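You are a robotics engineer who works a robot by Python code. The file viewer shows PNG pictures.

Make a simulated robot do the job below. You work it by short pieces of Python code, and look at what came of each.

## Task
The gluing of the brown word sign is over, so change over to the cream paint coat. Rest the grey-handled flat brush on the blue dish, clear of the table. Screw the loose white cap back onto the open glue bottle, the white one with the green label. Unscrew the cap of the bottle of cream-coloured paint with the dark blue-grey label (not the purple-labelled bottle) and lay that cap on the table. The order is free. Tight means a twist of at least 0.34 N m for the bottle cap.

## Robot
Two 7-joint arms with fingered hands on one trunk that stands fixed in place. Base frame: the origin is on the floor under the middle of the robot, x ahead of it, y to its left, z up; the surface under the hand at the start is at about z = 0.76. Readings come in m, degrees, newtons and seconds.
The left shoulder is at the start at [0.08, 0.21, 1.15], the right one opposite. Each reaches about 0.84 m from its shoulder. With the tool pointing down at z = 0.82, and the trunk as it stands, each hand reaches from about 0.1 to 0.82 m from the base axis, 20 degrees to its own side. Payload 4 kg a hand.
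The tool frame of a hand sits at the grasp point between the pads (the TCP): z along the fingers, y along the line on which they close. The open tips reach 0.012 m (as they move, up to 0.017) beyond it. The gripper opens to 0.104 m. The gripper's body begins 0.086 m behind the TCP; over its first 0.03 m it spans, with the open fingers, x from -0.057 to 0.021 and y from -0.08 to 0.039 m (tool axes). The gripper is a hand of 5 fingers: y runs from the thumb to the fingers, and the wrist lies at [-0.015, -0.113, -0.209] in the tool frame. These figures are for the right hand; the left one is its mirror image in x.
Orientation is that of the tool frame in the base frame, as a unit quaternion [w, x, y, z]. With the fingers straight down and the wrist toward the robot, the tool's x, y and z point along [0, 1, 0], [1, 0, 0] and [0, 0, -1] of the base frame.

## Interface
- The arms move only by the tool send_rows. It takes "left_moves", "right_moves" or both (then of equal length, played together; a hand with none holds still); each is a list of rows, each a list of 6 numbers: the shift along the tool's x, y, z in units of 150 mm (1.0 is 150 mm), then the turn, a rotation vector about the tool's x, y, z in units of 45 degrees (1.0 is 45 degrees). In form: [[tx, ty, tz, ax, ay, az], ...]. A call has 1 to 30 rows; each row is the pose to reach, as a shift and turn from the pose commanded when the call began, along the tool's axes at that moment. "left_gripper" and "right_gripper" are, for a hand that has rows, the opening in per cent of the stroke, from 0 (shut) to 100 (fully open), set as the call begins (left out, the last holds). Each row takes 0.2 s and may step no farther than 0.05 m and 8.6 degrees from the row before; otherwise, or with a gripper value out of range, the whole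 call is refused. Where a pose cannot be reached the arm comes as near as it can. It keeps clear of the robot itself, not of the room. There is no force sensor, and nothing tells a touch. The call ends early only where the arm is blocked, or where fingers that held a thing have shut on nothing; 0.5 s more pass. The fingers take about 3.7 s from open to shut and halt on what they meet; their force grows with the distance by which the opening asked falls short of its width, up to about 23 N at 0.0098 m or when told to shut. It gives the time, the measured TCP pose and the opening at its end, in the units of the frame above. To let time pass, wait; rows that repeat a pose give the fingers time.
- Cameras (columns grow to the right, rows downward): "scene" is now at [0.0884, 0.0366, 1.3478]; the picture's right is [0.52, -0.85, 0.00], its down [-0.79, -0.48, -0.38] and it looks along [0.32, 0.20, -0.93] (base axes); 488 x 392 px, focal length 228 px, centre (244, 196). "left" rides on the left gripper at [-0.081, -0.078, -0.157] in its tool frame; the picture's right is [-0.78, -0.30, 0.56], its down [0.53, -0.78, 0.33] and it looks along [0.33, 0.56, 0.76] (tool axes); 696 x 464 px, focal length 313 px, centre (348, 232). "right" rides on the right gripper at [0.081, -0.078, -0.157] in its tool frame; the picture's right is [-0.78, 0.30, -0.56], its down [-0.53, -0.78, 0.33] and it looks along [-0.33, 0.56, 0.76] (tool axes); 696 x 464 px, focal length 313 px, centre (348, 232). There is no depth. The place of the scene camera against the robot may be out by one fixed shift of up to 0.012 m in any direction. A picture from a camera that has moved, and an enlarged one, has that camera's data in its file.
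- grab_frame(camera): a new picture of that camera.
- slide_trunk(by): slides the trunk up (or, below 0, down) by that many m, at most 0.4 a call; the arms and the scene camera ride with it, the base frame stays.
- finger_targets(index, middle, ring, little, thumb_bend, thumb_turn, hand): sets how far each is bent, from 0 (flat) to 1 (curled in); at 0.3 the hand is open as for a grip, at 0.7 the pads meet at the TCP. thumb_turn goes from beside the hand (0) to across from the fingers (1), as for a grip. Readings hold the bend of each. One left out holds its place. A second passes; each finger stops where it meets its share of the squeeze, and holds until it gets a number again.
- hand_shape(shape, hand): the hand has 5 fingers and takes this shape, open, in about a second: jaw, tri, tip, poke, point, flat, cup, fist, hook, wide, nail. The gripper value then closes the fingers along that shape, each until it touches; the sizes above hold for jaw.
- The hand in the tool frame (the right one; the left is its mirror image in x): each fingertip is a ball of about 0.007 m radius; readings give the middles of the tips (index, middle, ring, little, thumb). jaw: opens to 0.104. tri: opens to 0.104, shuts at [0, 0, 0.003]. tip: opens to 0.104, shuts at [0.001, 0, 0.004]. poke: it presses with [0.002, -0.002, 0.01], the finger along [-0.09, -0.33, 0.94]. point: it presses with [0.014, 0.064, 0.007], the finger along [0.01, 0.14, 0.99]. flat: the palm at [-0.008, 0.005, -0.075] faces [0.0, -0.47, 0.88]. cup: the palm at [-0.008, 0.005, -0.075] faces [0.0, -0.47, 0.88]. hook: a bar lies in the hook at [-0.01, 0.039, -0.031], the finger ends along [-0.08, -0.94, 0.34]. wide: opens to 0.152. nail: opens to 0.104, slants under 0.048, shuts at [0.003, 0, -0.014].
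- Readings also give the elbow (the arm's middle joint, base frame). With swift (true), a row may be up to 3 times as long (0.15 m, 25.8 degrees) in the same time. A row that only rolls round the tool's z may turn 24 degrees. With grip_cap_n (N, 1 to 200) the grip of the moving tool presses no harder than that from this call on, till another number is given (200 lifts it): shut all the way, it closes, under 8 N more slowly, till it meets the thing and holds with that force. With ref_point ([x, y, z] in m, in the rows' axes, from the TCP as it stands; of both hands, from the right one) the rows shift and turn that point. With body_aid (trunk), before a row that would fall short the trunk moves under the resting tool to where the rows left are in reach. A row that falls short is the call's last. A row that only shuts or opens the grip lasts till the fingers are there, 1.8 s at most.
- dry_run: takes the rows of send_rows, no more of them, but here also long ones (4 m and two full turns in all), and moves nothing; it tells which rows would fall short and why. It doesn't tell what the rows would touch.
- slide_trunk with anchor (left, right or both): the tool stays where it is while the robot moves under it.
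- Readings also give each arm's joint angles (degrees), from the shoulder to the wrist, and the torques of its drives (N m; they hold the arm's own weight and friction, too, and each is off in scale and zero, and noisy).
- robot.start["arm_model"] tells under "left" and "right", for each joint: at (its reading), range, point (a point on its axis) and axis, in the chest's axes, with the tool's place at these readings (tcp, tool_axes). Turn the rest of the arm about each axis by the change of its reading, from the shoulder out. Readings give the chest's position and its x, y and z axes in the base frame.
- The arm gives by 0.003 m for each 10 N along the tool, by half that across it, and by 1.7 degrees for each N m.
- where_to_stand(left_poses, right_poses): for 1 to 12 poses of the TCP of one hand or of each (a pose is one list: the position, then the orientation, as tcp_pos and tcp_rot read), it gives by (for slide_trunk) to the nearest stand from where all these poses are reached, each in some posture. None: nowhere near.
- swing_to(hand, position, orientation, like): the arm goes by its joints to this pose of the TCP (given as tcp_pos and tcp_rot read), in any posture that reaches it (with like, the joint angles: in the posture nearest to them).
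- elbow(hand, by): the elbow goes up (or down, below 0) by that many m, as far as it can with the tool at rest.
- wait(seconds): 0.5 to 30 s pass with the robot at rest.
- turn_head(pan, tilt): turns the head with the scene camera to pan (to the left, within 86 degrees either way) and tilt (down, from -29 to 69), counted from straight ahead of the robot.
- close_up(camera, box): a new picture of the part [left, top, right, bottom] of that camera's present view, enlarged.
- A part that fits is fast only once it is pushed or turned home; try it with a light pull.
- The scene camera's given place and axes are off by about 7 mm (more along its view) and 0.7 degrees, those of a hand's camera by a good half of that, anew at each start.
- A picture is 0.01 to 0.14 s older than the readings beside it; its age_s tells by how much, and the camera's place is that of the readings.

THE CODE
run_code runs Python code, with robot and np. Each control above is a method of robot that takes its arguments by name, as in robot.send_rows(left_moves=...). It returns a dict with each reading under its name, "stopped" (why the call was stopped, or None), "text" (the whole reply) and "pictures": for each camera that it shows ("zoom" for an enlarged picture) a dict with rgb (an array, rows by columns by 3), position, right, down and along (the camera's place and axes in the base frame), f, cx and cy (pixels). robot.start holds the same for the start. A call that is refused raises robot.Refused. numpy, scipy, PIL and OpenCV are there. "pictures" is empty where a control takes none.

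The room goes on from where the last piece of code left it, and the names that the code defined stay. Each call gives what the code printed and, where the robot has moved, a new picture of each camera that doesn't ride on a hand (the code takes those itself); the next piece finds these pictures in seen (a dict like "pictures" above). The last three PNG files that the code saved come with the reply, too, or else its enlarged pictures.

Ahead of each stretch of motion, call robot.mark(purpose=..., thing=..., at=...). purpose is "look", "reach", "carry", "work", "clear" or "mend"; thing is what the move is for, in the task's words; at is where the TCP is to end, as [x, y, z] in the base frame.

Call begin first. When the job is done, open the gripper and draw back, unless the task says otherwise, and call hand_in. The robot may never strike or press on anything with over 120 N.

Request:
begin()

```text
The code runs in /workdir/runs/start0.
time: 0.0
left_tcp_pos: [0.3908, 0.4595, 1.1167]
left_tcp_rot: [0.0, 0.707, 0.707, -0.001]
left_width: 0.1037
left_shape: jaw
left_bend: [0.3, 0.3, 0.3, 0.3, 0.3, 0.97]
left_fingertips: [[-0.0055, 0.0578, 0.0026], [0.0104, 0.0592, 0.0043], [0.0283, 0.0595, -0.0003], [0.0433, 0.0574, -0.0189], [0.0001, -0.0596, 0.0023]]
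left_joint angles: [75.8, 75.8, -26.8, 96.0, 70.8, -115.4, -0.2]
left_joint torques: [-0.14, 8.11, 3.76, 1.36, -0.09, 0.54, -0.07]
left_elbow: [0.1417, 0.488, 1.06]
right_tcp_pos: [0.492, 0.0745, 1.022]
right_tcp_rot: [0.0, 0.707, 0.708, -0.001]
right_width: 0.1037
right_shape: jaw
right_bend: [0.3, 0.3, 0.3, 0.3, 0.3, 0.97]
right_fingertips: [[0.0059, 0.0581, 0.0034], [-0.0115, 0.0589, 0.0032], [-0.0282, 0.0587, 0.0007], [-0.0426, 0.0577, -0.0197], [-0.0008, -0.0584, 0.0019]]
right_joint angles: [-41.9, 57.9, -0.4, 87.2, -25.8, -113.6, 25.0]
right_joint torques: [-1.28, 10.83, -1.6, 3.92, -0.63, 0.87, 0.0]
right_elbow: [0.2603, -0.0473, 0.9736]
trunk travel left (down, up): [-0.525, 0.315]
chest position: [0.0031, 0.0023, 1.1502]
chest axes: [[1.0, 0.0004, -0.0022], [-0.0004, 1.0, -0.002], [0.0022, 0.002, 1.0]]
head pan, tilt: [31.5, 67.6]
at 0 s; pictures: scene
```

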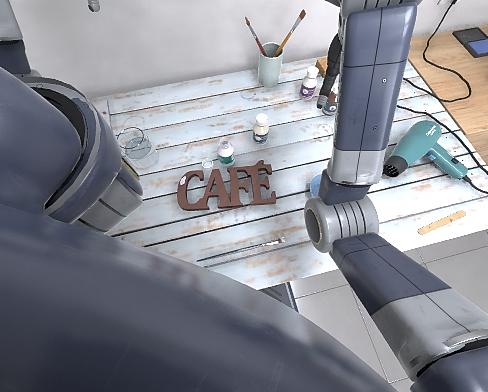

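```python
from PIL import Image
import json
print(robot.start.keys())
print(robot.start['arm_model'])
p=robot.start['pictures']['scene']
print({k:v for k,v in p.items() if k!='rgb'})
def save(p,name,s=1):
    im=Image.fromarray(np.asarray(p['rgb']).astype(np.uint8))
    if s!=1: im=im.resize((int(im.width*s),int(im.height*s)),Image.LANCZOS)
    im.save(name)
z=robot.close_up(camera='scene',box=[160,90,340,280])
print({k:v for k,v in z['pictures']['zoom'].items() if k!='rgb'}, z['pictures']['zoom']['rgb'].shape)
save(z['pictures']['zoom'],'z.png')
l=robot.grab_frame(camera='left');r=robot.grab_frame(camera='right')
save(l['pictures']['left'],'l.png');save(r['pictures']['right'],'r.png')
```

```text
dict_keys(['stopped', 'text', 'time', 'left_tcp_pos', 'left_tcp_rot', 'left_width', 'left_shape', 'left_bend', 'left_fingertips', 'left_joint angles', 'left_joint torques', 'left_elbow', 'right_tcp_pos', 'right_tcp_rot', 'right_width', 'right_shape', 'right_bend', 'right_fingertips', 'right_joint angles', 'right_joint torques', 'right_elbow', 'trunk travel left (down, up)', 'chest position', 'chest axes', 'head pan, tilt', 'pictures', 'arm_model'])
{'left': {'at': [75.75, 75.78, -26.81, 96.02, 70.81, -115.36, -0.17], 'range': [[-107.0, 107.0], [-66.0, 124.0], [-147.0, 147.0], [2.0, 147.0], [-164.0, 164.0], [-115.0, 115.0], [-172.0, 172.0]], 'point': [[0.0773, 0.2076, 0.0707], [0.0775, 0.2077, 0.0007], [0.099, 0.2924, -0.0212], [0.1394, 0.4878, -0.0896], [0.1779, 0.4689, -0.0014], [0.2721, 0.469, 0.1796], [0.3144, 0.4692, 0.1238]], 'axis': [[-0.0022, -0.002, 1.0], [0.9692, -0.2461, 0.0016], [-0.2391, -0.94, 0.2432], [0.8388, -0.3262, -0.436], [-0.4614, -0.0006, -0.8872], [0.0027, -1.0, -0.0007], [-0.6041, -0.0022, 0.7969]], 'slides': [False, False, False, False, False, False, False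], 'tcp': [0.3861, 0.4546, -0.0294], 'tool_axes': [[-0.0004, 1.0, 0.0024], [1.0, 0.0004, 0.0029], [0.0029, 0.0024, -1.0]]}, 'right': {'at': [-41.86, 57.88, -0.41, 87.25, -25.76, -113.61, 25.02], 'range': [[-107.0, 107.0], [-66.0, 124.0], [-147.0, 147.0], [2.0, 147.0], [-164.0, 164.0], [-115.0, 115.0], [-172.0, 172.0]], 'point': [[0.0773, -0.2124, 0.0699], [0.0775, -0.2123, -0.0001], [0.1344, -0.1613, -0.0478], [0.2593, -0.0495, -0.1759], [0.2873, -0.0235, -0.0856], [0.3728, 0.0551, 0.0822], [0.4151, 0.0553, 0.0264]], 'axis': [[0.0022, 0.002, -1.0], [0.6674, -0.7447, 0.0], [0.6319, 0.5663, -0.5292], [0.6702, -0.7422, 0.0061], [0.4191, 0.3853, 0.8221], [0.3374, -0.9067, 0.2529], [0.6044, 0.0027, -0.7967]], 'slides': [False, False, False, False, False, False, False], 'tcp': [0.4869, 0.0708, -0.1267], 'tool_axes': [[-0.0005, 1.0, 0.003], [1.0, 0.0005, 0.0033], [0.0033, 0.003, -1.0]]}}
{'position': array([0.0884, 0.0366, 1.3478]), 'right': array([ 5.226e-01, -8.526e-01,  5.000e-04]), 'down': array([-0.789 , -0.4838, -0.3786]), 'along': array([ 0.3231,  0.1974, -0.9255]), 'f': 228.2, 'cx': 244.0, 'cy': 196.0, 'age_s': 0.027}
{'position': array([0.0884, 0.0366, 1.3478]), 'right': array([ 5.226e-01, -8.526e-01,  5.000e-04]), 'down': array([-0.789 , -0.4838, -0.3786]), 'along': array([ 0.3231,  0.1974, -0.9255]), 'f': 470.9, 'cx': 231.6, 'cy': 218.7, 'age_s': 0.027} (392, 488, 3)
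at 0 s; pictures: z.png, l.png, r.png
```

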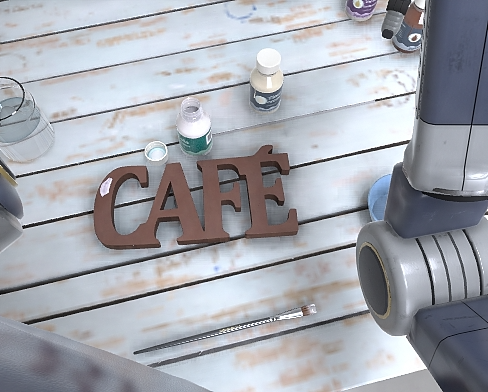

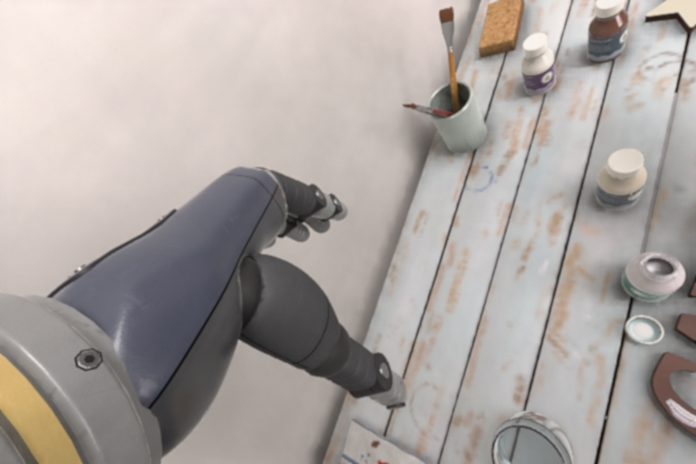

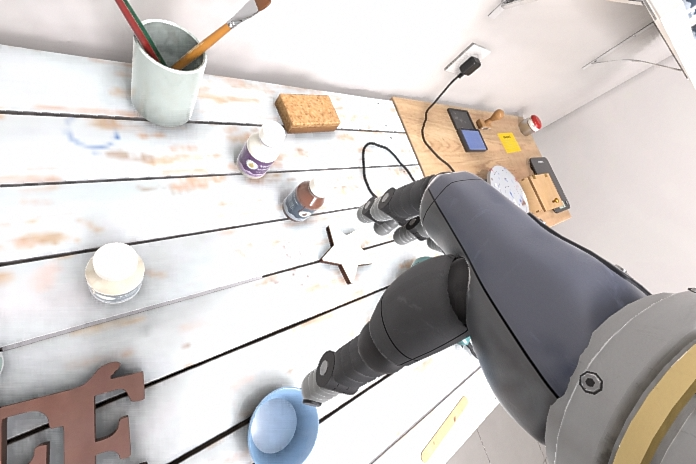

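```python
P={}
def zoom(cam,box,name,s=1):
    z=robot.close_up(camera=cam,box=box)['pictures']['zoom']
    P[name]=z
    save(z,name+'.png',s)
    return z
P['l0']=l['pictures']['left'];P['r0']=r['pictures']['right'];P['s0']=p
zoom('scene',[195,108,277,174],'s_b',2)
zoom('left',[560,230,696,360],'l_b',1.5)
zoom('left',[560,135,696,225],'l_c',1.5)
for n in ['s_b','l_b','l_c','l0','r0']: print(n,{k:v for k,v in P[n].items() if k!='rgb'},P[n]['rgb'].shape)
```

```text
s_b {'position': array([0.0884, 0.0366, 1.3478]), 'right': array([ 5.226e-01, -8.526e-01,  5.000e-04]), 'down': array([-0.789 , -0.4838, -0.3786]), 'along': array([ 0.3231,  0.1974, -0.9255]), 'f': 1355.7, 'cx': 291.5, 'cy': 522.7, 'age_s': 0.027} (392, 488, 3)
l_b {'position': array([0.3139, 0.3781, 1.2755]), 'right': array([-0.2949, -0.7777, -0.5553]), 'down': array([-0.7783,  0.5326, -0.3326]), 'along': array([ 0.5544,  0.3341, -0.7623]), 'f': 1116.7, 'cx': -546.1, 'cy': 7.1, 'age_s': 0.037} (464, 696, 3)
l_c {'position': array([0.3139, 0.3781, 1.2755]), 'right': array([-0.2949, -0.7777, -0.5553]), 'down': array([-0.7783,  0.5326, -0.3326]), 'along': array([ 0.5544,  0.3341, -0.7623]), 'f': 1601.1, 'cx': -1084.9, 'cy': 498.1, 'age_s': 0.037} (464, 696, 3)
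l0 {'position': array([0.3139, 0.3781, 1.2755]), 'right': array([-0.2949, -0.7777, -0.5553]), 'down': array([-0.7783,  0.5326, -0.3326]), 'along': array([ 0.5544,  0.3341, -0.7623]), 'f': 312.9, 'cx': 348.0, 'cy': 232.0, 'age_s': 0.037} (464, 696, 3)
r0 {'position': array([0.4136, 0.1561, 1.1788]), 'right': array([ 0.2966, -0.7761,  0.5565]), 'down': array([-0.777 , -0.5348, -0.3319]), 'along': array([ 0.5552, -0.3339, -0.7618]), 'f': 312.9, 'cx': 348.0, 'cy': 232.0, 'age_s': 0.038} (464, 696, 3)
at 0 s; pictures: s_b.png, l_b.png, l_c.png
```

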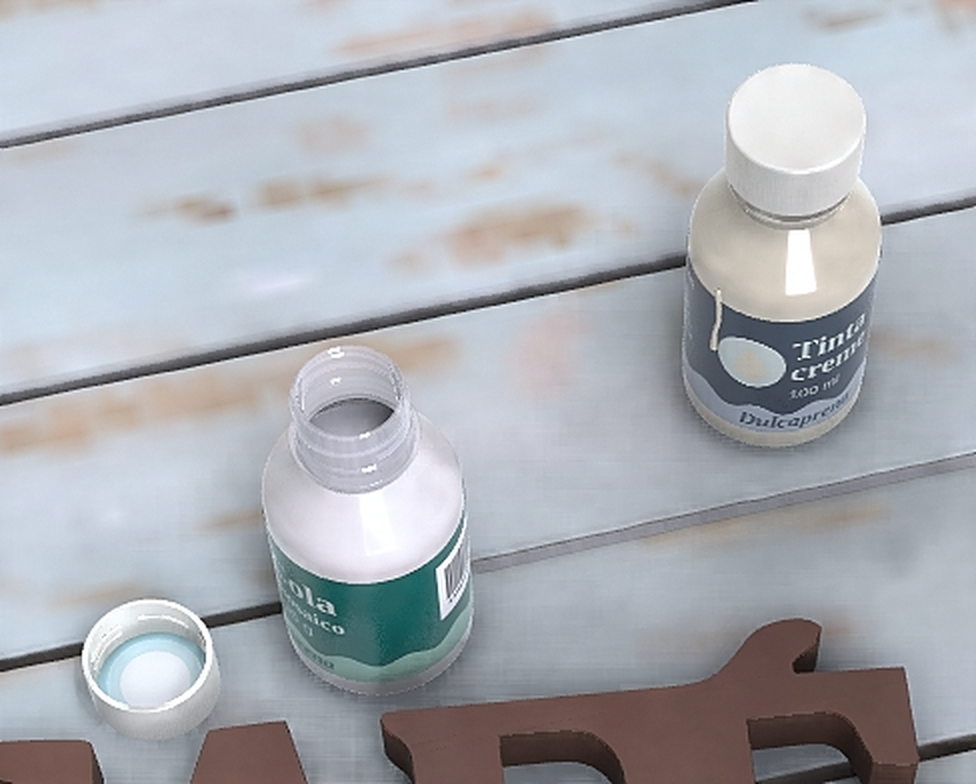

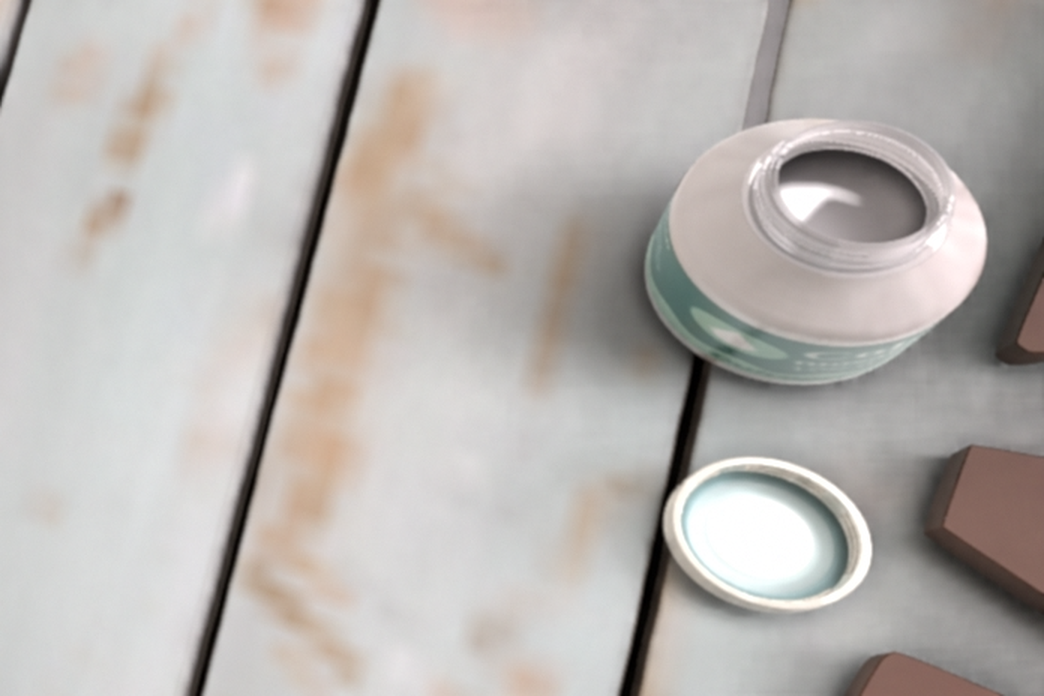

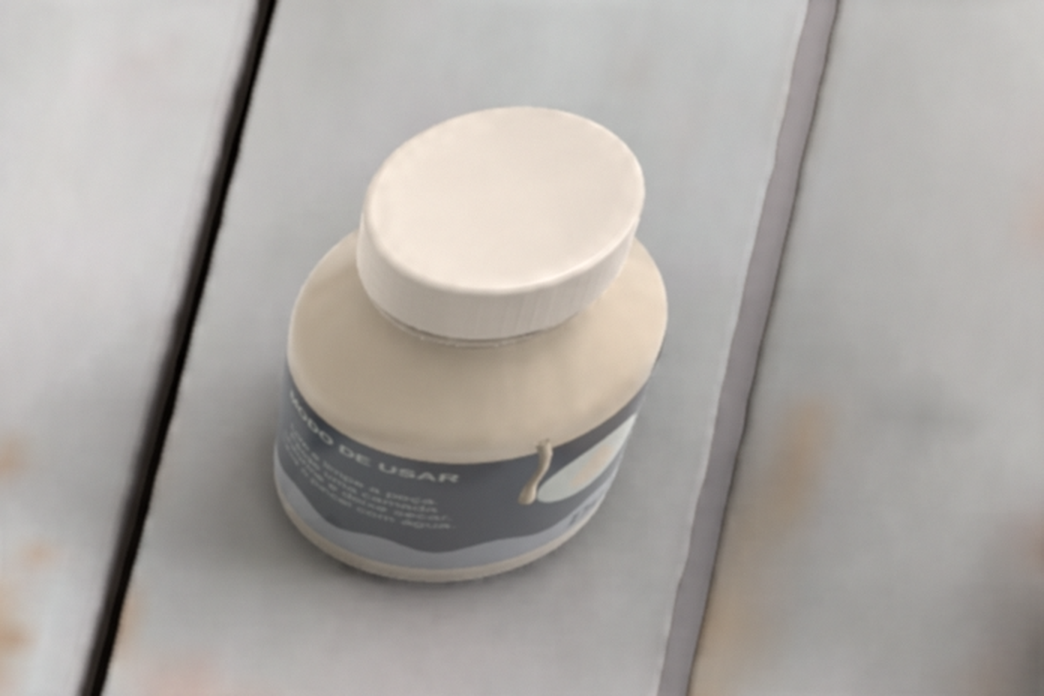

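```python
zoom('right',[55,225,175,315],'r_c',1.5)
zoom('right',[220,374,350,464],'r_d',1.5)
zoom('scene',[190,215,295,290],'s_br',2)
for n in ['r_c','r_d','s_br']: print(n,{k:v for k,v in P[n].items() if k in('f','cx','cy')},P[n]['rgb'].shape)
```

```text
r_c {'f': 1613.0, 'cx': 1549.2, 'cy': 36.1} (464, 696, 3)
r_d {'f': 1613.0, 'cx': 672.8, 'cy': -732.1} (464, 696, 3)
s_br {'f': 1060.8, 'cx': 251.0, 'cy': -66.6} (392, 488, 3)
at 0 s; pictures: r_c.png, r_d.png, s_br.png
```

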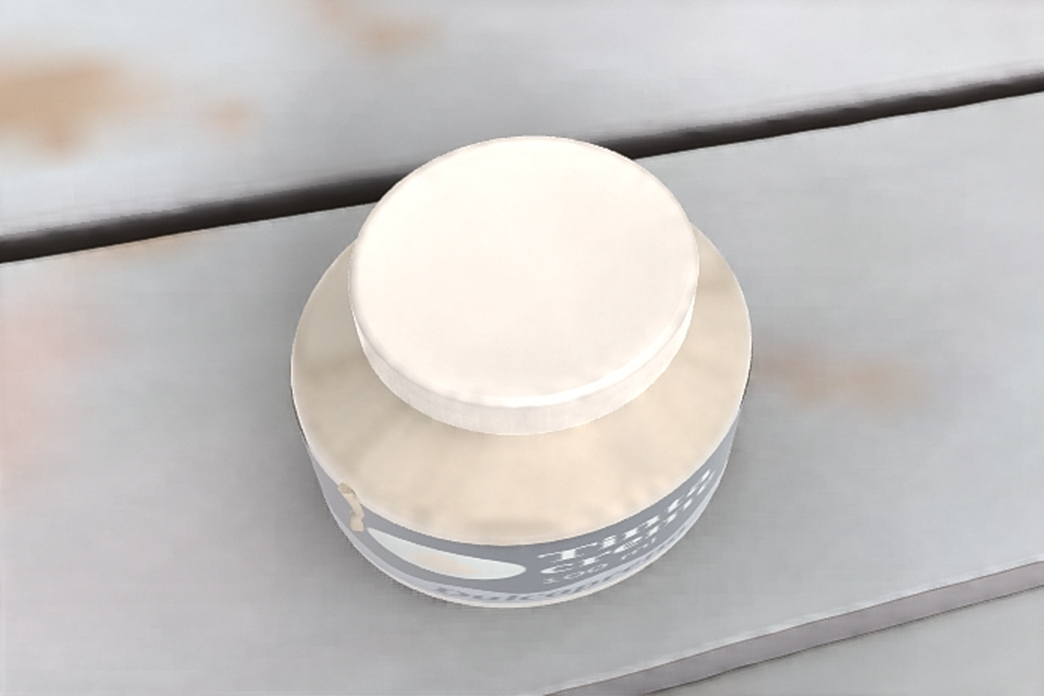

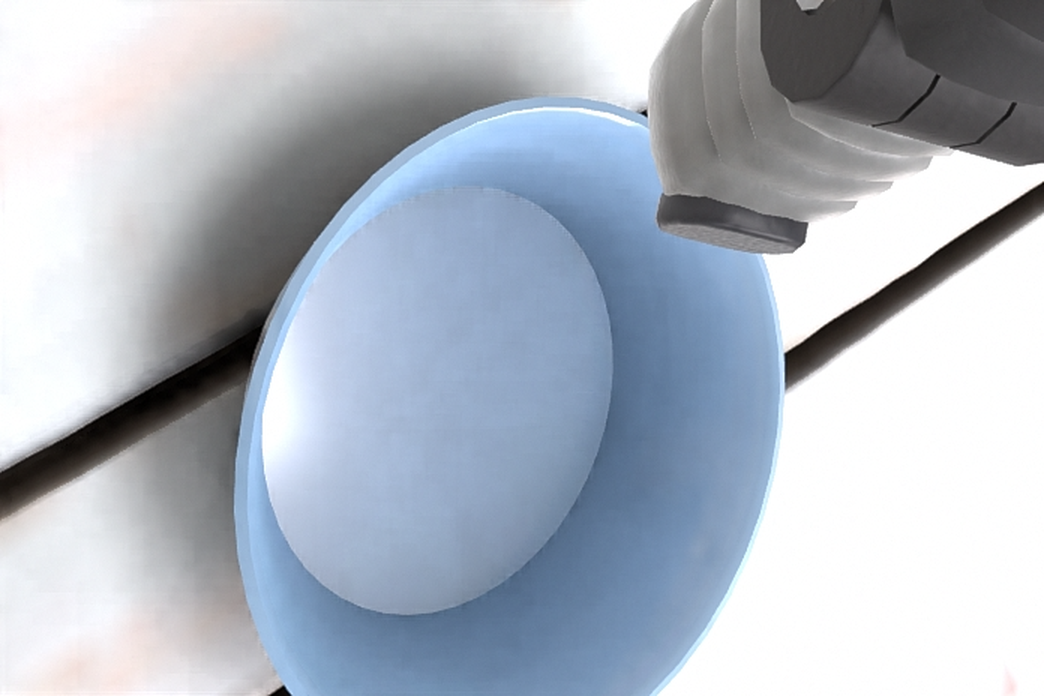

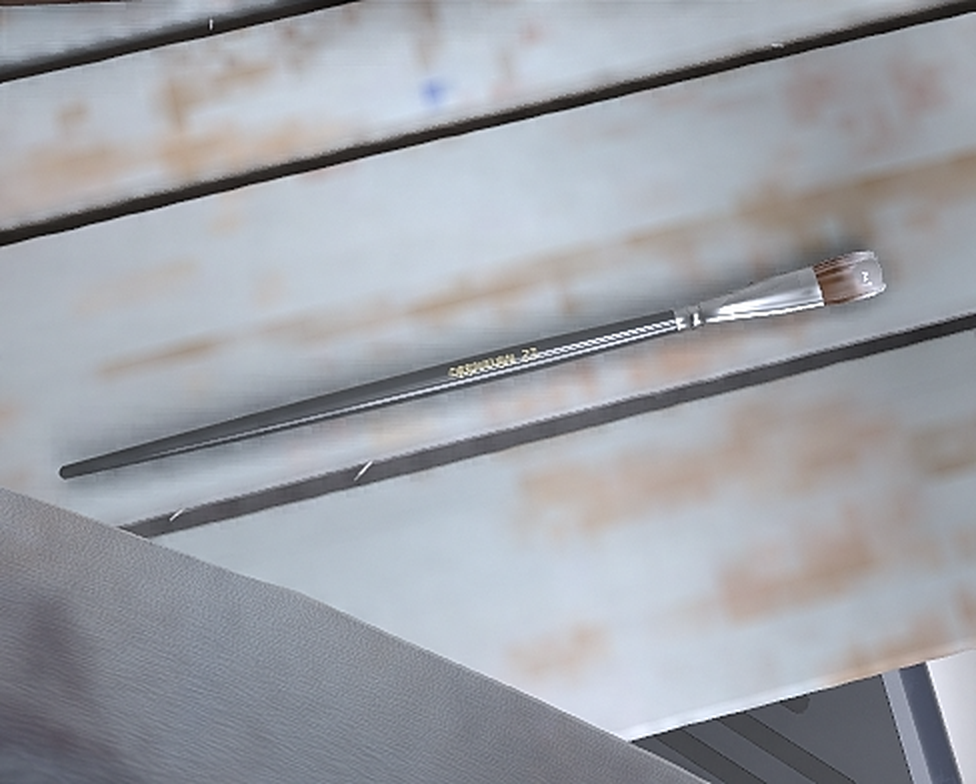

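```python
np.set_printoptions(precision=4,suppress=True)
from scipy.spatial.transform import Rotation as Rot
def ray(p,u,v,s=1):
    u=u/s;v=v/s
    d=np.array(p['along'])+np.array(p['right'])*(u-p['cx'])/p['f']+np.array(p['down'])*(v-p['cy'])/p['f']
    return np.array(p['position']),d/np.linalg.norm(d)
def onz(p,u,v,z,s=1):
    o,d=ray(p,u,v,s); return o+d*(z-o[2])/d[2]
def tri(*rs):
    A=np.zeros((3,3));b=np.zeros(3)
    for o,d in rs:
        M=np.eye(3)-np.outer(d,d);A+=M;b+=M@o
    x=np.linalg.solve(A,b)
    return x,[round(float(np.linalg.norm(np.cross(x-o,d))),4) for o,d in rs]
def proj(p,X,s=1):
    d=np.array(X)-p['position']
    w=d@p['along']
    return np.stack([(p['cx']+p['f']*(d@p['right'])/w)*s,(p['cy']+p['f']*(d@p['down'])/w)*s],-1)
print('paint cap top',tri(ray(P['s_b'],796,119,2),ray(P['l_c'],503,199,1.5),ray(P['r_c'],524,270,1.5)))
print(' l/r',tri(ray(P['l_c'],503,199,1.5),ray(P['r_c'],524,270,1.5)))
print('glue mouth',tri(ray(P['s_b'],349,392,2),ray(P['l_b'],859,186,1.5)))
print('cap rim',tri(ray(P['s_b'],148,654,2),ray(P['l_b'],768,535,1.5)))
# table feature : blue ring etc
print('seam colour change', tri(ray(P['s0'],295,140),ray(P['r0'],263,277)))
print('blue ring', tri(ray(P['s0'],247,96),ray(P['r0'],92,133),ray(P['l0'],481,178)))
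for n,(u,v) in dict(tail=(60,472),ferr=(676,320),br=(820,285),tip=(884,271)).items(): print(n,onz(P['s_br'],u,v,0.764,2))
for z in (0.76,0.78,0.79):
    print(z,[onz(P['r_d'],u,v,z,1.5) for u,v in [(560,97),(235,500),(785,370),(665,690),(275,690),(330,220)]])
```

```text
paint cap top (array([0.4796, 0.2119, 0.861 ]), [0.0066, 0.0016, 0.0057])
 l/r (array([0.4833, 0.2082, 0.855 ]), [0.0016, 0.0016])
glue mouth (array([0.3649, 0.2611, 0.8616]), [0.0037, 0.0037])
cap rim (array([0.3214, 0.2968, 0.7826]), [0.0042, 0.0042])
seam colour change (array([0.5328, 0.1003, 0.8006]), [0.0304, 0.0304])
blue ring (array([0.6147, 0.3342, 0.7673]), [0.0114, 0.0068, 0.0048])
tail [0.0823 0.1705 0.764 ]
ferr [0.2029 0.0506 0.764 ]
br [0.232  0.0216 0.764 ]
tip [0.2446 0.0083 0.764 ]
0.76 [array([ 0.4609, -0.0287,  0.76  ]), array([ 0.3945, -0.0024,  0.76  ]), array([ 0.4368, -0.086 ,  0.76  ]), array([ 0.39  , -0.0825,  0.76  ]), array([ 0.3748, -0.0197,  0.76  ]), array([0.4321, 0.0008, 0.76  ])]
0.78 [array([ 0.4587, -0.0198,  0.78  ]), array([0.3954, 0.0051, 0.78  ]), array([ 0.4357, -0.0744,  0.78  ]), array([ 0.3911, -0.0711,  0.78  ]), array([ 0.3766, -0.0113,  0.78  ]), array([0.4312, 0.0082, 0.78  ])]
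0.79 [array([ 0.4575, -0.0154,  0.79  ]), array([0.3958, 0.0089, 0.79  ]), array([ 0.4351, -0.0686,  0.79  ]), array([ 0.3917, -0.0654,  0.79  ]), array([ 0.3775, -0.0071,  0.79  ]), array([0.4308, 0.012 , 0.79  ])]
at 0 s; pictures: none, as the robot has not moved
```

```python
import cv2,time
SZ={'scene':(488,392),'left':(696,464),'right':(696,464)}
def hires(cam,k=3):
    W,H=SZ[cam]
    base=robot.grab_frame(camera=cam)['pictures'][cam]
    out=np.zeros((H*k,W*k,3),np.uint8)
    F=base['f']*k;CX=base['cx']*k;CY=base['cy']*k
    for i in range(k):
        for j in range(k):
            box=[int(np.floor(W*i/k)),int(np.floor(H*j/k)),int(np.ceil(W*(i+1)/k)),int(np.ceil(H*(j+1)/k))]
            z=robot.close_up(camera=cam,box=box)['pictures']['zoom']
            uu,vv=np.meshgrid(np.arange(W*i,W*(i+1))+.5,np.arange(H*j,H*(j+1))+.5)
            mx=((uu-CX)/F*z['f']+z['cx']-.5).astype(np.float32);my=((vv-CY)/F*z['f']+z['cy']-.5).astype(np.float32)
            out[H*j:H*(j+1),W*i:W*(i+1)]=cv2.remap(np.asarray(z['rgb']).astype(np.uint8),mx,my,cv2.INTER_LINEAR,borderMode=cv2.BORDER_REPLICATE)
    q=dict(base);q.update(rgb=out,f=F,cx=CX,cy=CY);return q
t=time.time()
H0={c:hires(c,3) for c in SZ};print(time.time()-t)
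def ortho(p,z=0.76,xr=(0.0,0.8),yr=(-0.25,0.65),res=0.001):
    xs=np.arange(xr[1],xr[0],-res);ys=np.arange(yr[1],yr[0],-res)
    Y,X=np.meshgrid(ys,xs)
    uv=proj(p,np.stack([X,Y,np.full_like(X,z)],-1))-.5
    return cv2.remap(np.asarray(p['rgb']).astype(np.uint8),uv[...,0].astype(np.float32),uv[...,1].astype(np.float32),cv2.INTER_LINEAR)
def grid(im,xr=(0.0,0.8),yr=(-0.25,0.65),res=0.001,st=0.1):
    im=im.copy()
    for x in np.arange(np.ceil(xr[0]/st)*st,xr[1],st):
        r_=int(round((xr[1]-x)/res));cv2.line(im,(0,r_),(im.shape[1],r_),(255,0,0),1);cv2.putText(im,'%.2f'%x,(2,r_-2),0,0.45,(255,0,0),1)
    for y in np.arange(np.ceil(yr[0]/st)*st,yr[1],st):
        c_=int(round((yr[1]-y)/res));cv2.line(im,(c_,0),(c_,im.shape[0]),(255,0,0),1);cv2.putText(im,'%.2f'%y,(c_+2,12),0,0.45,(255,0,0),1)
    return im
for c in SZ: Image.fromarray(grid(ortho(H0[c]))).save('o_%s.png'%c)
```

```text
18.26600956916809
at 0 s; pictures: o_scene.png, o_left.png, o_right.png
```

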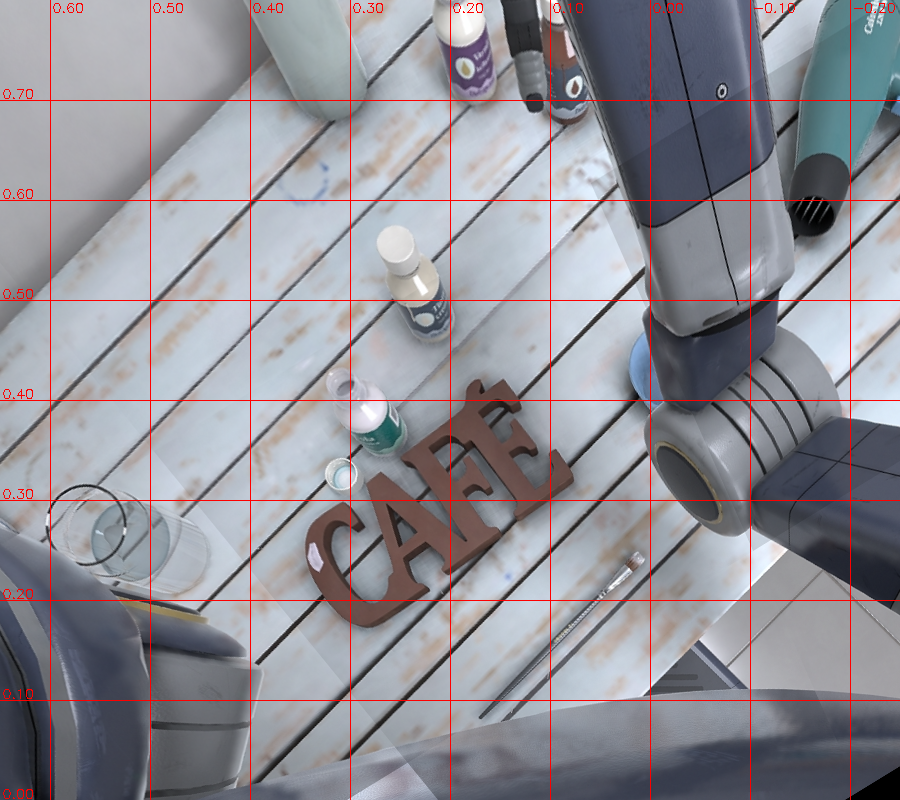

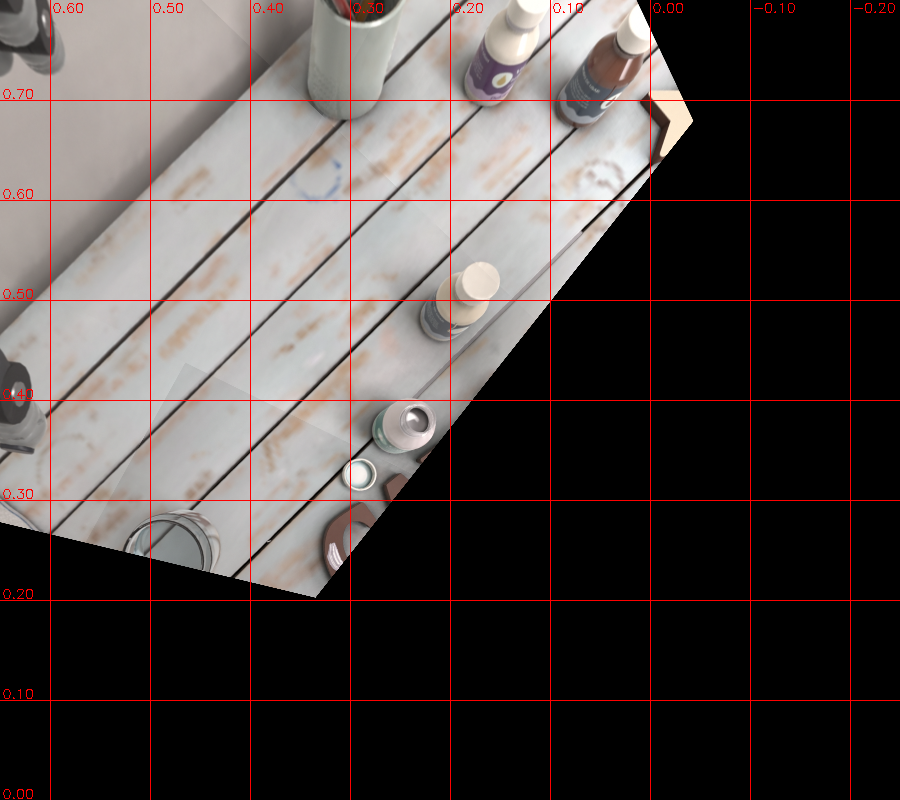

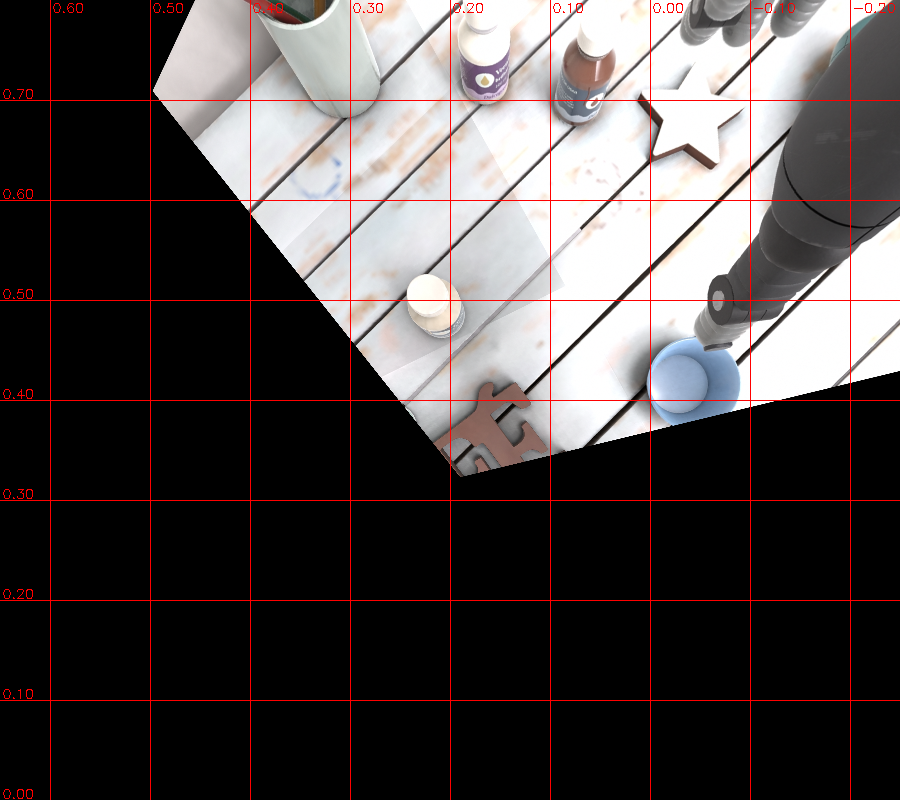

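```python
from scipy.optimize import least_squares
def circ(p,pts,z,s=1):
    X=np.array([onz(p,u,v,z,s)[:2] for u,v in pts])
    A=np.c_[2*X,np.ones(len(X))];c=np.linalg.lstsq(A,(X**2).sum(1),rcond=None)[0]
    r=np.sqrt(c[2]+c[:2]@c[:2]);return c[:2],round(r,4),round(np.std(np.linalg.norm(X-c[:2],axis=1)),5)
# local shifts between orthos
def hp(im):
    g=cv2.cvtColor(im,cv2.COLOR_RGB2LAB).astype(np.float32)
    g=g[...,2]*3-g[...,0]*0.5
    return cv2.GaussianBlur(g,(0,0),1.2)-cv2.GaussianBlur(g,(0,0),8)
def shift(a,b,x,y,h=0.04,z=0.76):
    A=hp(ortho(a,z,(x-h,x+h),(y-h,y+h),0.0005));B=hp(ortho(b,z,(x-h-.02,x+h+.02),(y-h-.02,y+h+.02),0.0005))
    m=cv2.matchTemplate(B,A,cv2.TM_CCOEFF_NORMED);i,j=np.unravel_index(m.argmax(),m.shape)
    return np.array([-(i-40)*.0005,-(j-40)*.0005]),round(float(m.max()),2)
for x,y in [(0.62,0.32),(0.63,0.22),(0.6,0.13),(0.53,0.29),(0.4,0.35),(0.46,0.35),(0.47,0.45),(0.33,0.42),(0.58,0.47)]:
    print(x,y,'scene-left',shift(H0['left'],H0['scene'],x,y),'right-left',shift(H0['left'],H0['right'],x,y))
for z in (0.85,0.855):
    print(z)
    print('pcap r',circ(P['r_c'],[(535,135),(698,255),(351,280),(515,407),(400,180),(650,175),(650,355),(400,370)],z,1.5))
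    print('pcap l',circ(P['l_c'],[(525,106),(645,185),(363,215),(480,292),(420,130),(610,130),(600,258),(390,268)],z,1.5))
    print('pcap s',circ(P['s_b'],[(797,64),(866,118),(727,120),(795,174)],z,2))
    print('gmouth l',circ(P['l_b'],[(850,122),(953,200),(765,178),(870,254)],z,1.5))
    print('gmouth s',circ(P['s_b'],[(347,346),(404,392),(294,392),(350,439)],z,2))
for z in (0.776,0.78):
    print('cap l',circ(P['l_b'],[(750,457),(872,548),(664,522),(785,613),(690,476),(845,596)],z,1.5))
    print('cap s',circ(P['s_b'],[(146,599),(213,654),(82,655),(150,711)],z,2))
print('pbase s',circ(P['s_b'],[(682,370),(700,415),(770,447),(830,430),(862,390)],0.761,2))
print('pbase l',circ(P['l_c'],[(276,485),(330,555),(435,583),(530,562),(600,508)],0.761,1.5))
print('pbase r',circ(P['r_c'],[(335,520),(400,582),(505,608),(610,588),(700,515)],0.761,1.5))
print('gbase s',circ(P['s_b'],[(288,645),(320,681),(378,697),(440,678),(472,630)],0.761,2))
print('gbase l',circ(P['l_b'],[(645,270),(680,340),(740,374),(810,385),(880,370),(920,340)],0.761,1.5))
for z in (0.763,0.765):print('dish floor',circ(P['r_d'],[(470,187),(613,360),(405,614),(263,430),(320,258),(560,525),(295,555)],z,1.5))
for z in (0.785,0.79,0.795):print('dish rim',circ(P['r_d'],[(560,97),(235,500),(785,370),(665,690),(275,690),(330,220)],z,1.5))
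```

```text
0.62 0.32 scene-left (array([-0.003 ,  0.0125]), 0.94) right-left (array([0.002, 0.   ]), 0.96)
0.63 0.22 scene-left (array([-0.001,  0.012]), 0.92) right-left (array([0.002 , 0.0005]), 0.98)
0.6 0.13 scene-left (array([0.0005, 0.0105]), 0.94) right-left (array([0.002 , 0.0015]), 0.97)
0.53 0.29 scene-left (array([-0.0035,  0.0115]), 0.9) right-left (array([ 0.0035, -0.001 ]), 0.91)
0.4 0.35 scene-left (array([-0.006,  0.011]), 0.91) right-left (array([ 0.02  , -0.0175]), 0.1)
0.46 0.35 scene-left (array([-0.005 ,  0.0115]), 0.94) right-left (array([ 0.02  , -0.0175]), 0.04)
0.47 0.45 scene-left (array([-0.006 ,  0.0115]), 0.94) right-left (array([0.02, 0.02]), 0.0)
0.33 0.42 scene-left (array([-0.007,  0.01 ]), 0.92) right-left (array([0.02, 0.02]), 0.0)
0.58 0.47 scene-left (array([-0.0055,  0.0125]), 0.93) right-left (array([-0.0115, -0.02  ]), 0.02)
0.85
pcap r (array([0.4864, 0.2092]), np.float64(0.0157), np.float64(0.00013))
pcap l (array([0.4841, 0.2061]), np.float64(0.0159), np.float64(0.00019))
pcap s (array([0.4849, 0.2215]), np.float64(0.016), np.float64(5e-05))
gmouth l (array([0.3697, 0.2561]), np.float64(0.0127), np.float64(5e-05))
gmouth s (array([0.3677, 0.2678]), np.float64(0.0122), np.float64(9e-05))
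0.855
pcap r (array([0.4853, 0.2084]), np.float64(0.0155), np.float64(0.00013))
pcap l (array([0.4821, 0.2082]), np.float64(0.0157), np.float64(0.00019))
pcap s (array([0.4809, 0.2196]), np.float64(0.0158), np.float64(5e-05))
gmouth l (array([0.369 , 0.2575]), np.float64(0.0125), np.float64(5e-05))
gmouth s (array([0.3649, 0.2655]), np.float64(0.0121), np.float64(9e-05))
cap l (array([0.3255, 0.2937]), np.float64(0.016), np.float64(0.00027))
cap s (array([0.3201, 0.3019]), np.float64(0.0157), np.float64(0.00011))
cap l (array([0.3254, 0.2943]), np.float64(0.0159), np.float64(0.00027))
cap s (array([0.3185, 0.3   ]), np.float64(0.0156), np.float64(0.00011))
pbase s (array([0.4811, 0.2189]), np.float64(0.0237), np.float64(0.00015))
pbase l (array([0.4822, 0.2075]), np.float64(0.0231), np.float64(0.00012))
pbase r (array([0.4854, 0.2087]), np.float64(0.023), np.float64(0.00012))
gbase s (array([0.3661, 0.2663]), np.float64(0.024), np.float64(0.00016))
gbase l (array([0.3702, 0.2542]), np.float64(0.024), np.float64(0.00016))
dish floor (array([ 0.4164, -0.0267]), np.float64(0.0289), np.float64(0.00037))
dish floor (array([ 0.4164, -0.0258]), np.float64(0.0287), np.float64(0.00037))
dish rim (array([ 0.416 , -0.0316]), np.float64(0.0443), np.float64(0.00037))
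dish rim (array([ 0.416 , -0.0292]), np.float64(0.0437), np.float64(0.00036))
dish rim (array([ 0.4159, -0.0269]), np.float64(0.0432), np.float64(0.00036))
at 0 s; pictures: none, as the robot has not moved
```

```python
AM=robot.start['arm_model']
S=dict(robot.start)
def q2R(q): return Rot.from_quat([q[1],q[2],q[3],q[0]]).as_matrix()
def R2q(R): q=Rot.from_matrix(R).as_quat(); return [float(q[3]),float(q[0]),float(q[1]),float(q[2])]
CH0=np.array(S['chest position']);CA=np.array(S['chest axes']).T
def rod(a,t):
    K=np.array([[0,-a[2],a[1]],[a[2],0,-a[0]],[-a[1],a[0],0]]);return np.eye(3)+np.sin(t)*K+(1-np.cos(t))*K@K
MD={h:dict(at=np.array(AM[h]['at']),pt=np.array(AM[h]['point']),ax=np.array([np.array(a)/np.linalg.norm(a) for a in AM[h]['axis']]),rg=np.array(AM[h]['range']),tcp=np.array(AM[h]['tcp']),R=np.array(AM[h]['tool_axes']).T) for h in AM if h in('left','right')}
def fk(h,q,dz=0):
    m=MD[h];R=CA.copy();t=CH0+np.array([0,0,dz]);pts=[];axs=[]
    for i in range(7):
        pts.append(R@m['pt'][i]+t);axs.append(R@m['ax'][i])
        Ri=rod(m['ax'][i],np.radians(q[i]-m['at'][i]))
        t=t+R@(m['pt'][i]-Ri@m['pt'][i]);R=R@Ri
    return R@m['tcp']+t,R@m['R'],np.array(pts),np.array(axs)
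def ik(h,p,R,q0,dz=0,it=80,null=0.05):
    q=np.array(q0,float);rg=MD[h]['rg'];mid=rg.mean(1);half=(rg[:,1]-rg[:,0])/2
    for k in range(it):
        pp,RR,pts,axs=fk(h,q,dz)
        e=np.r_[p-pp,0.3*Rot.from_matrix(R@RR.T).as_rotvec()]
        J=np.r_[np.cross(axs,pp-pts).T,0.3*axs.T]
        Jp=J.T@np.linalg.inv(J@J.T+1e-4*np.eye(6))
        g=-((q-mid)/half)**5*(null if k<it-8 else 0)
        dq=Jp@e+(np.eye(7)-Jp@J)@g
        n=np.abs(dq).max()
        if n>0.3:dq*=0.3/n
        q=np.clip(q+np.degrees(dq),rg[:,0],rg[:,1])
    pp,RR,pts,axs=fk(h,q,dz)
    err=np.linalg.norm(np.r_[p-pp,0.3*Rot.from_matrix(R@RR.T).as_rotvec()])
    return q,err,pts,float(np.min(np.minimum(q-rg[:,0],rg[:,1]-q)))
def Rz(a): return rod([0,0,1],np.radians(a))
def Ry(a): return rod([0,1,0],np.radians(a))
def Rx(a): return rod([1,0,0],np.radians(a))
RD=np.array([[0,1,0],[1,0,0],[0,0,-1.]]).T
def down(psi): return Rz(psi)@RD
def sideL(phi,beta): return down(phi+90)@Ry(-(90-beta))
print(sideL(-90,25))
Q0={h:np.array(S[h+'_joint angles']) for h in MD}
for h in MD: print(fk(h,Q0[h])[0],S[h+'_tcp_pos'])
GB=np.array([0.3715,0.254]);PB=np.array([0.484,0.208]);CP=np.array([0.3275,0.293]);DI=np.array([0.415,-0.026])
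def show(n,h,p,R,dz=0,q0=None):
    q,e,pts,m=ik(h,np.array(p),R,Q0[h] if q0 is None else q0,dz,150,0.3)
    print(n,h,'dz',dz,np.round(q),'err %.3f margin %.0f'%(e,m),'elbow',pts[3].round(2),'wrist',pts[5].round(2));return q
for dz in (0,0.1):
    show('pick cap','left',[*CP,0.775],down(45),dz)
    show('hold glue','left',[*GB,0.803],sideL(-62,25),dz)
    show('hold glue','left',[*GB,0.803],sideL(-125,25),dz)
    show('hold paint','left',[*PB,0.803],sideL(-105,25),dz)
    for ps in (-40,0,60,120,140,160): show('tw glue %d'%ps,'right',[*GB,0.85],down(ps),dz)
    for ps in (-40,0,60,110,130): show('tw paint %d'%ps,'right',[*PB,0.85],down(ps),dz)
    show('brush','right',[0.18,0.07,0.765],down(45),dz)
    show('brush','left',[0.18,0.07,0.765],down(-135),dz)
    show('brush','right',[0.18,0.07,0.765],down(-135),dz)
```

```text
[[ 0.      1.      0.    ]
 [ 0.4226  0.     -0.9063]
 [-0.9063  0.     -0.4226]]
[0.3886 0.4574 1.1191] [0.3908, 0.4595, 1.1167]
[0.4897 0.0732 1.0223] [0.492, 0.0745, 1.022]
pick cap left dz 0 [  81.   66. -132.  128.    9.  -89.  111.] err 0.000 margin 15 elbow [0.11 0.49 1.04] wrist [0.24 0.22 0.98]
hold glue left dz 0 [ 18. -21.  28. 105.  80. -68. -11.] err 0.000 margin 42 elbow [-0.03  0.16  0.88] wrist [0.18 0.37 0.88]
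hold glue left dz 0 [ 78.  43. -78.  62. 111. -96. -31.] err 0.000 margin 19 elbow [0.1  0.41 0.93] wrist [0.39 0.48 0.88]
hold paint left dz 0 [ 61.  31. -49.  63.  93. -82. -18.] err 0.000 margin 33 elbow [0.14 0.34 0.89] wrist [0.43 0.43 0.88]
tw glue -40 right dz 0 [-83.  71.  55.  31. -88. -95.  96.] err 0.000 margin 20 elbow [0.1  0.07 1.04] wrist [0.27 0.32 1.06]
tw glue 0 right dz 0 [-74.  48.  11.  63. -41. -92.  57.] err 0.000 margin 23 elbow [ 0.13 -0.01  0.94] wrist [0.26 0.24 1.06]
tw glue 60 right dz 0 [-36.  43. -31.  77.  17. -78.   9.] err 0.000 margin 37 elbow [ 0.24 -0.1   0.92] wrist [0.33 0.15 1.06]
tw glue 120 right dz 0 [-25.  66. -58.  50.  82. -74. -57.] err 0.000 margin 41 elbow [ 0.33 -0.11  1.02] wrist [0.44 0.16 1.06]
tw glue 140 right dz 0 [-33.  72. -56.  32.  89. -85. -83.] err 0.000 margin 30 elbow [ 0.33 -0.07  1.04] wrist [0.47 0.19 1.06]
tw glue 160 right dz 0 [ -48.   83.  -19.    2.   53.  -95. -115.] err 0.039 margin 0 elbow [0.28 0.01 1.09] wrist [0.48 0.24 1.09]
tw paint -40 right dz 0 [-67.  72.  48.  26. -82. -89.  89.] err 0.000 margin 24 elbow [0.18 0.05 1.05] wrist [0.39 0.27 1.06]
tw paint 0 right dz 0 [-65.  52.  22.  58. -44. -81.  44.] err 0.000 margin 34 elbow [ 0.17 -0.    0.95] wrist [0.37 0.19 1.06]
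tw paint 60 right dz 0 [-29.  48. -23.  65.  24. -74.  -9.] err 0.000 margin 41 elbow [ 0.27 -0.11  0.94] wrist [0.44 0.1  1.06]
tw paint 110 right dz 0 [-23.  68. -45.  34.  74. -78. -67.] err 0.000 margin 32 elbow [ 0.34 -0.12  1.03] wrist [0.54 0.11 1.06]
tw paint 130 right dz 0 [ -35.   82.   -8.    2.   45.  -85. -100.] err 0.032 margin 0 elbow [ 0.32 -0.04  1.09] wrist [0.57 0.13 1.08]
brush right dz 0 [-31. -18. -40. 121. -26. -72.  22.] err 0.000 margin 26 elbow [-0.01 -0.28  0.87] wrist [ 0.11 -0.02  0.97]
brush left dz 0 [ -84.  -19.   51.  119.   54. -107.  -85.] err 0.000 margin 8 elbow [0.05 0.32 0.87] wrist [0.27 0.14 0.97]
brush right dz 0 [-102.   83.  119.   77. -103.  -95.  161.] err 0.000 margin 5 elbow [0.   0.08 1.12] wrist [0.25 0.16 0.97]
pick cap left dz 0.1 [ 33. -27. -17. 111. -28. -53.  35.] err 0.000 margin 36 elbow [-0.05  0.13  0.99] wrist [0.24 0.22 0.98]
hold glue left dz 0.1 [ 29. -16.  20.  84.  83. -67. -31.] err 0.000 margin 48 elbow [-0.01  0.15  0.97] wrist [0.18 0.37 0.88]
hold glue left dz 0.1 [ 65.  38. -68.  38. 103. -97. -50.] err 0.000 margin 18 elbow [0.14 0.38 1.01] wrist [0.39 0.48 0.88]
hold paint left dz 0.1 [ 47.  30. -35.  39.  91. -81. -38.] err 0.000 margin 34 elbow [0.16 0.32 0.98] wrist [0.43 0.43 0.88]
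tw glue -40 right dz 0.1 [-72.  65.  24.  13. -57. -90. 111.] err 0.000 margin 11 elbow [0.15 0.04 1.11] wrist [0.27 0.32 1.06]
tw glue 0 right dz 0.1 [-64.  42. -10.  53. -28. -83.  72.] err 0.000 margin 32 elbow [ 0.17 -0.04  1.01] wrist [0.26 0.24 1.06]
tw glue 60 right dz 0.1 [-42.  34. -23.  68.  11. -62.   3.] err 0.000 margin 53 elbow [ 0.2  -0.11  0.99] wrist [0.33 0.15 1.06]
tw glue 120 right dz 0.1 [-33.  54. -41.  39.  67. -71. -70.] err 0.000 margin 37 elbow [ 0.29 -0.09  1.06] wrist [0.44 0.16 1.06]
tw glue 140 right dz 0.1 [-42.  65. -31.  14.  66. -80. -98.] err 0.000 margin 12 elbow [ 0.28 -0.04  1.11] wrist [0.47 0.19 1.06]
tw glue 160 right dz 0.1 [ -50.   81.  -15.    2.   50.  -84. -123.] err 0.143 margin 0 elbow [0.27 0.01 1.18] wrist [0.46 0.24 1.16]
tw paint -40 right dz 0.1 [-57.  71.   7.   2. -44. -80. 107.] err 0.014 margin 0 elbow [0.23 0.03 1.14] wrist [0.39 0.27 1.07]
tw paint 0 right dz 0.1 [-55.  45.   1.  48. -32. -72.  58.] err 0.000 margin 43 elbow [ 0.19 -0.05  1.02] wrist [0.37 0.19 1.06]
tw paint 60 right dz 0.1 [-35.  41. -11.  55.  18. -60. -18.] err 0.000 margin 53 elbow [ 0.23 -0.11  1.01] wrist [0.44 0.1  1.06]
tw paint 110 right dz 0.1 [-32.  63. -17.  17.  53. -71. -83.] err 0.000 margin 15 elbow [ 0.3  -0.08  1.1 ] wrist [0.54 0.11 1.06]
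tw paint 130 right dz 0.1 [ -36.   83.   -5.    2.   44.  -71. -112.] err 0.205 margin 0 elbow [ 0.32 -0.04  1.2 ] wrist [0.56 0.14 1.19]
brush right dz 0.1 [-40. -21. -28. 104. -27. -52.  29.] err 0.000 margin 43 elbow [-0.01 -0.3   0.98] wrist [ 0.11 -0.02  0.97]
brush left dz 0.1 [ -69.  -20.   35.  103.   48.  -93. -100.] err 0.000 margin 22 elbow [0.03 0.32 0.97] wrist [0.27 0.14 0.97]
brush right dz 0.1 [-98.  68. 120.  63. -92. -90. 166.] err 0.000 margin 6 elbow [0.02 0.07 1.15] wrist [0.25 0.16 0.97]
at 0 s; pictures: none, as the robot has not moved
```

```python
CMD={h:(np.array(S[h+'_tcp_pos']),q2R(S[h+'_tcp_rot'])) for h in MD}
def torows(h,poses):
    p0,R0=CMD[h]
    return [[float(x) for x in np.r_[R0.T@(np.array(p)-p0)/0.15,np.degrees(Rot.from_matrix(R0.T@R).as_rotvec())/45]] for p,R in poses]
def dry(left=None,right=None):
    kw={}
    if left is not None: kw['left_moves']=torows('left',left)
    if right is not None: kw['right_moves']=torows('right',right)
    try:
        r=robot.dry_run(**kw);print(r['text']);return r
    except robot.Refused as e: print('REFUSED',e)
r=dry(left=[([*CP,0.90],down(45)),([*CP,0.775],down(45))]);print(r.keys())
dry(right=[([0.3,0.07,0.88],down(45)),([0.18,0.07,0.82],down(45)),([0.18,0.07,0.755],down(45))])
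dry(left=[([0.3,0.25,0.95],down(-70)),([0.18,0.07,0.82],down(-135)),([0.18,0.07,0.755],down(-135))])
print(robot.where_to_stand(right_poses=[[0.18,0.07,0.755]+R2q(down(45)),[0.18,0.07,0.82]+R2q(down(45))])['text'])
print(robot.where_to_stand(left_poses=[[*CP,0.775]+R2q(down(45)),[*CP,0.9]+R2q(down(45))])['text'])
```

```text
every row is in reach
left fingertips at the last pose, as now bent (base frame): [[0.372, 0.328, 0.774], [0.361, 0.341, 0.773], [0.35, 0.354, 0.777], [0.337, 0.362, 0.796], [0.285, 0.25, 0.774]]
dict_keys(['stopped', 'text', 'every row is in reach', 'left fingertips at the last pose, as now bent (base frame)', 'pictures'])
every row is in reach
right fingertips at the last pose, as now bent (base frame): [[0.215, 0.115, 0.752], [0.228, 0.104, 0.751], [0.24, 0.092, 0.755], [0.249, 0.08, 0.774], [0.137, 0.028, 0.752]]
every row is in reach
left fingertips at the last pose, as now bent (base frame): [[0.134, 0.032, 0.753], [0.146, 0.019, 0.752], [0.157, 0.006, 0.756], [0.17, -0.002, 0.775], [0.221, 0.11, 0.754]]
by: 0.0
by: 0.1
at 0 s; pictures: scene
```

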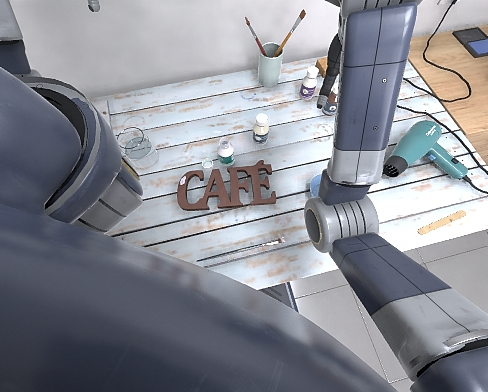

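```python
def shift2(a,b,x,y,h=0.03,z=0.76,sr=0.02,res=0.0005):
    oa=ortho(a,z,(x-h,x+h),(y-h,y+h),res);ob=ortho(b,z,(x-h-sr,x+h+sr),(y-h-sr,y+h+sr),res)
    if (oa.sum(2)==0).mean()>0.002: return None,0
    m=cv2.matchTemplate(hp(ob),hp(oa),cv2.TM_CCOEFF_NORMED);i,j=np.unravel_index(m.argmax(),m.shape)
    if min(i,j)==0 or i==m.shape[0]-1 or j==m.shape[1]-1: return None,0
    g=np.array([m[i+1,j]-m[i-1,j],m[i,j+1]-m[i,j-1]])/2
    Hh=np.array([[m[i+1,j]+m[i-1,j]-2*m[i,j],0],[0,m[i,j+1]+m[i,j-1]-2*m[i,j]]]);Hh[0,1]=Hh[1,0]=(m[i+1,j+1]+m[i-1,j-1]-m[i+1,j-1]-m[i-1,j+1])/4
    d=np.clip(-np.linalg.lstsq(Hh,g,rcond=None)[0],-1,1);n=sr/res
    return np.array([-(i+d[0]-n)*res,-(j+d[1]-n)*res]),float(m.max())
def corr(p,t,w):
    q=dict(p);R=Rot.from_rotvec(w).as_matrix()
    q['position']=np.array(p['position'])+t
    for k in('right','down','along'):q[k]=R@np.array(p[k])
    return q
M=[]
for a,b in [('left','scene'),('right','scene'),('left','right')]:
    n=0
    for x in np.arange(0.3,0.68,0.04):
        for y in np.arange(0.0,0.6,0.04):
            if x+y>1.03 or min(np.hypot(x-c[0],y-c[1]) for c in (GB,PB,CP,(0.37,0.15),(0.25,0.48),DI))<0.07: continue
            d,c=shift2(H0[a],H0[b],x,y)
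            if c>0.86: M.append((a,b,proj(H0[a],[x,y,.76]),proj(H0[b],[x+d[0],y+d[1],.76])));n+=1
    print(a,b,n)
cams=['scene','left','right']
def res(v):
    C={c:corr(H0[c],v[6*i:6*i+3],v[6*i+3:6*i+6]) for i,c in enumerate(cams)};z=0.76+v[18]
    r=[(onz(C[a],*ua,z)-onz(C[b],*ub,z))[:2]/0.0004 for a,b,ua,ub in M]
    sig=np.r_[[.008]*3,[.009]*3,([.0025]*3+[.005]*3)*2,0.003]
    return np.r_[np.ravel(r),v/sig]
o=least_squares(res,np.zeros(19),loss='soft_l1',f_scale=2);print(o.x[:18].reshape(3,6),o.x[18],np.std(o.fun[:-19]))
V0=o.x
cs=lambda p:corr(p,V0[0:3],V0[3:6])
for n,(u,v) in dict(tail=(60,472),mid=(480,366),ferr=(676,320),br=(820,285),tip=(884,271),w1=(478,352),w2=(484,380)).items(): print(n,onz(cs(P['s_br']),u,v,0.764,2))
```

```text
left scene 65
right scene 29
left right 28
[[ 0.2007  0.1064 -0.1445  0.0085  0.0041 -0.0037]
 [ 0.0047 -0.1872 -0.0812  0.0005  0.0022  0.0029]
 [-0.0822  0.0048  0.0027  0.0003 -0.0007 -0.0014]] 0.36427852119921267 0.8902414498799064
tail [0.283  0.2477 0.764 ]
mid [0.3446 0.1865 0.764 ]
ferr [0.3734 0.1569 0.764 ]
br [0.3951 0.135  0.764 ]
tip [0.4046 0.1251 0.764 ]
w1 [0.3468 0.1884 0.764 ]
w2 [0.3426 0.1844 0.764 ]
at 0 s; pictures: none, as the robot has not moved
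```

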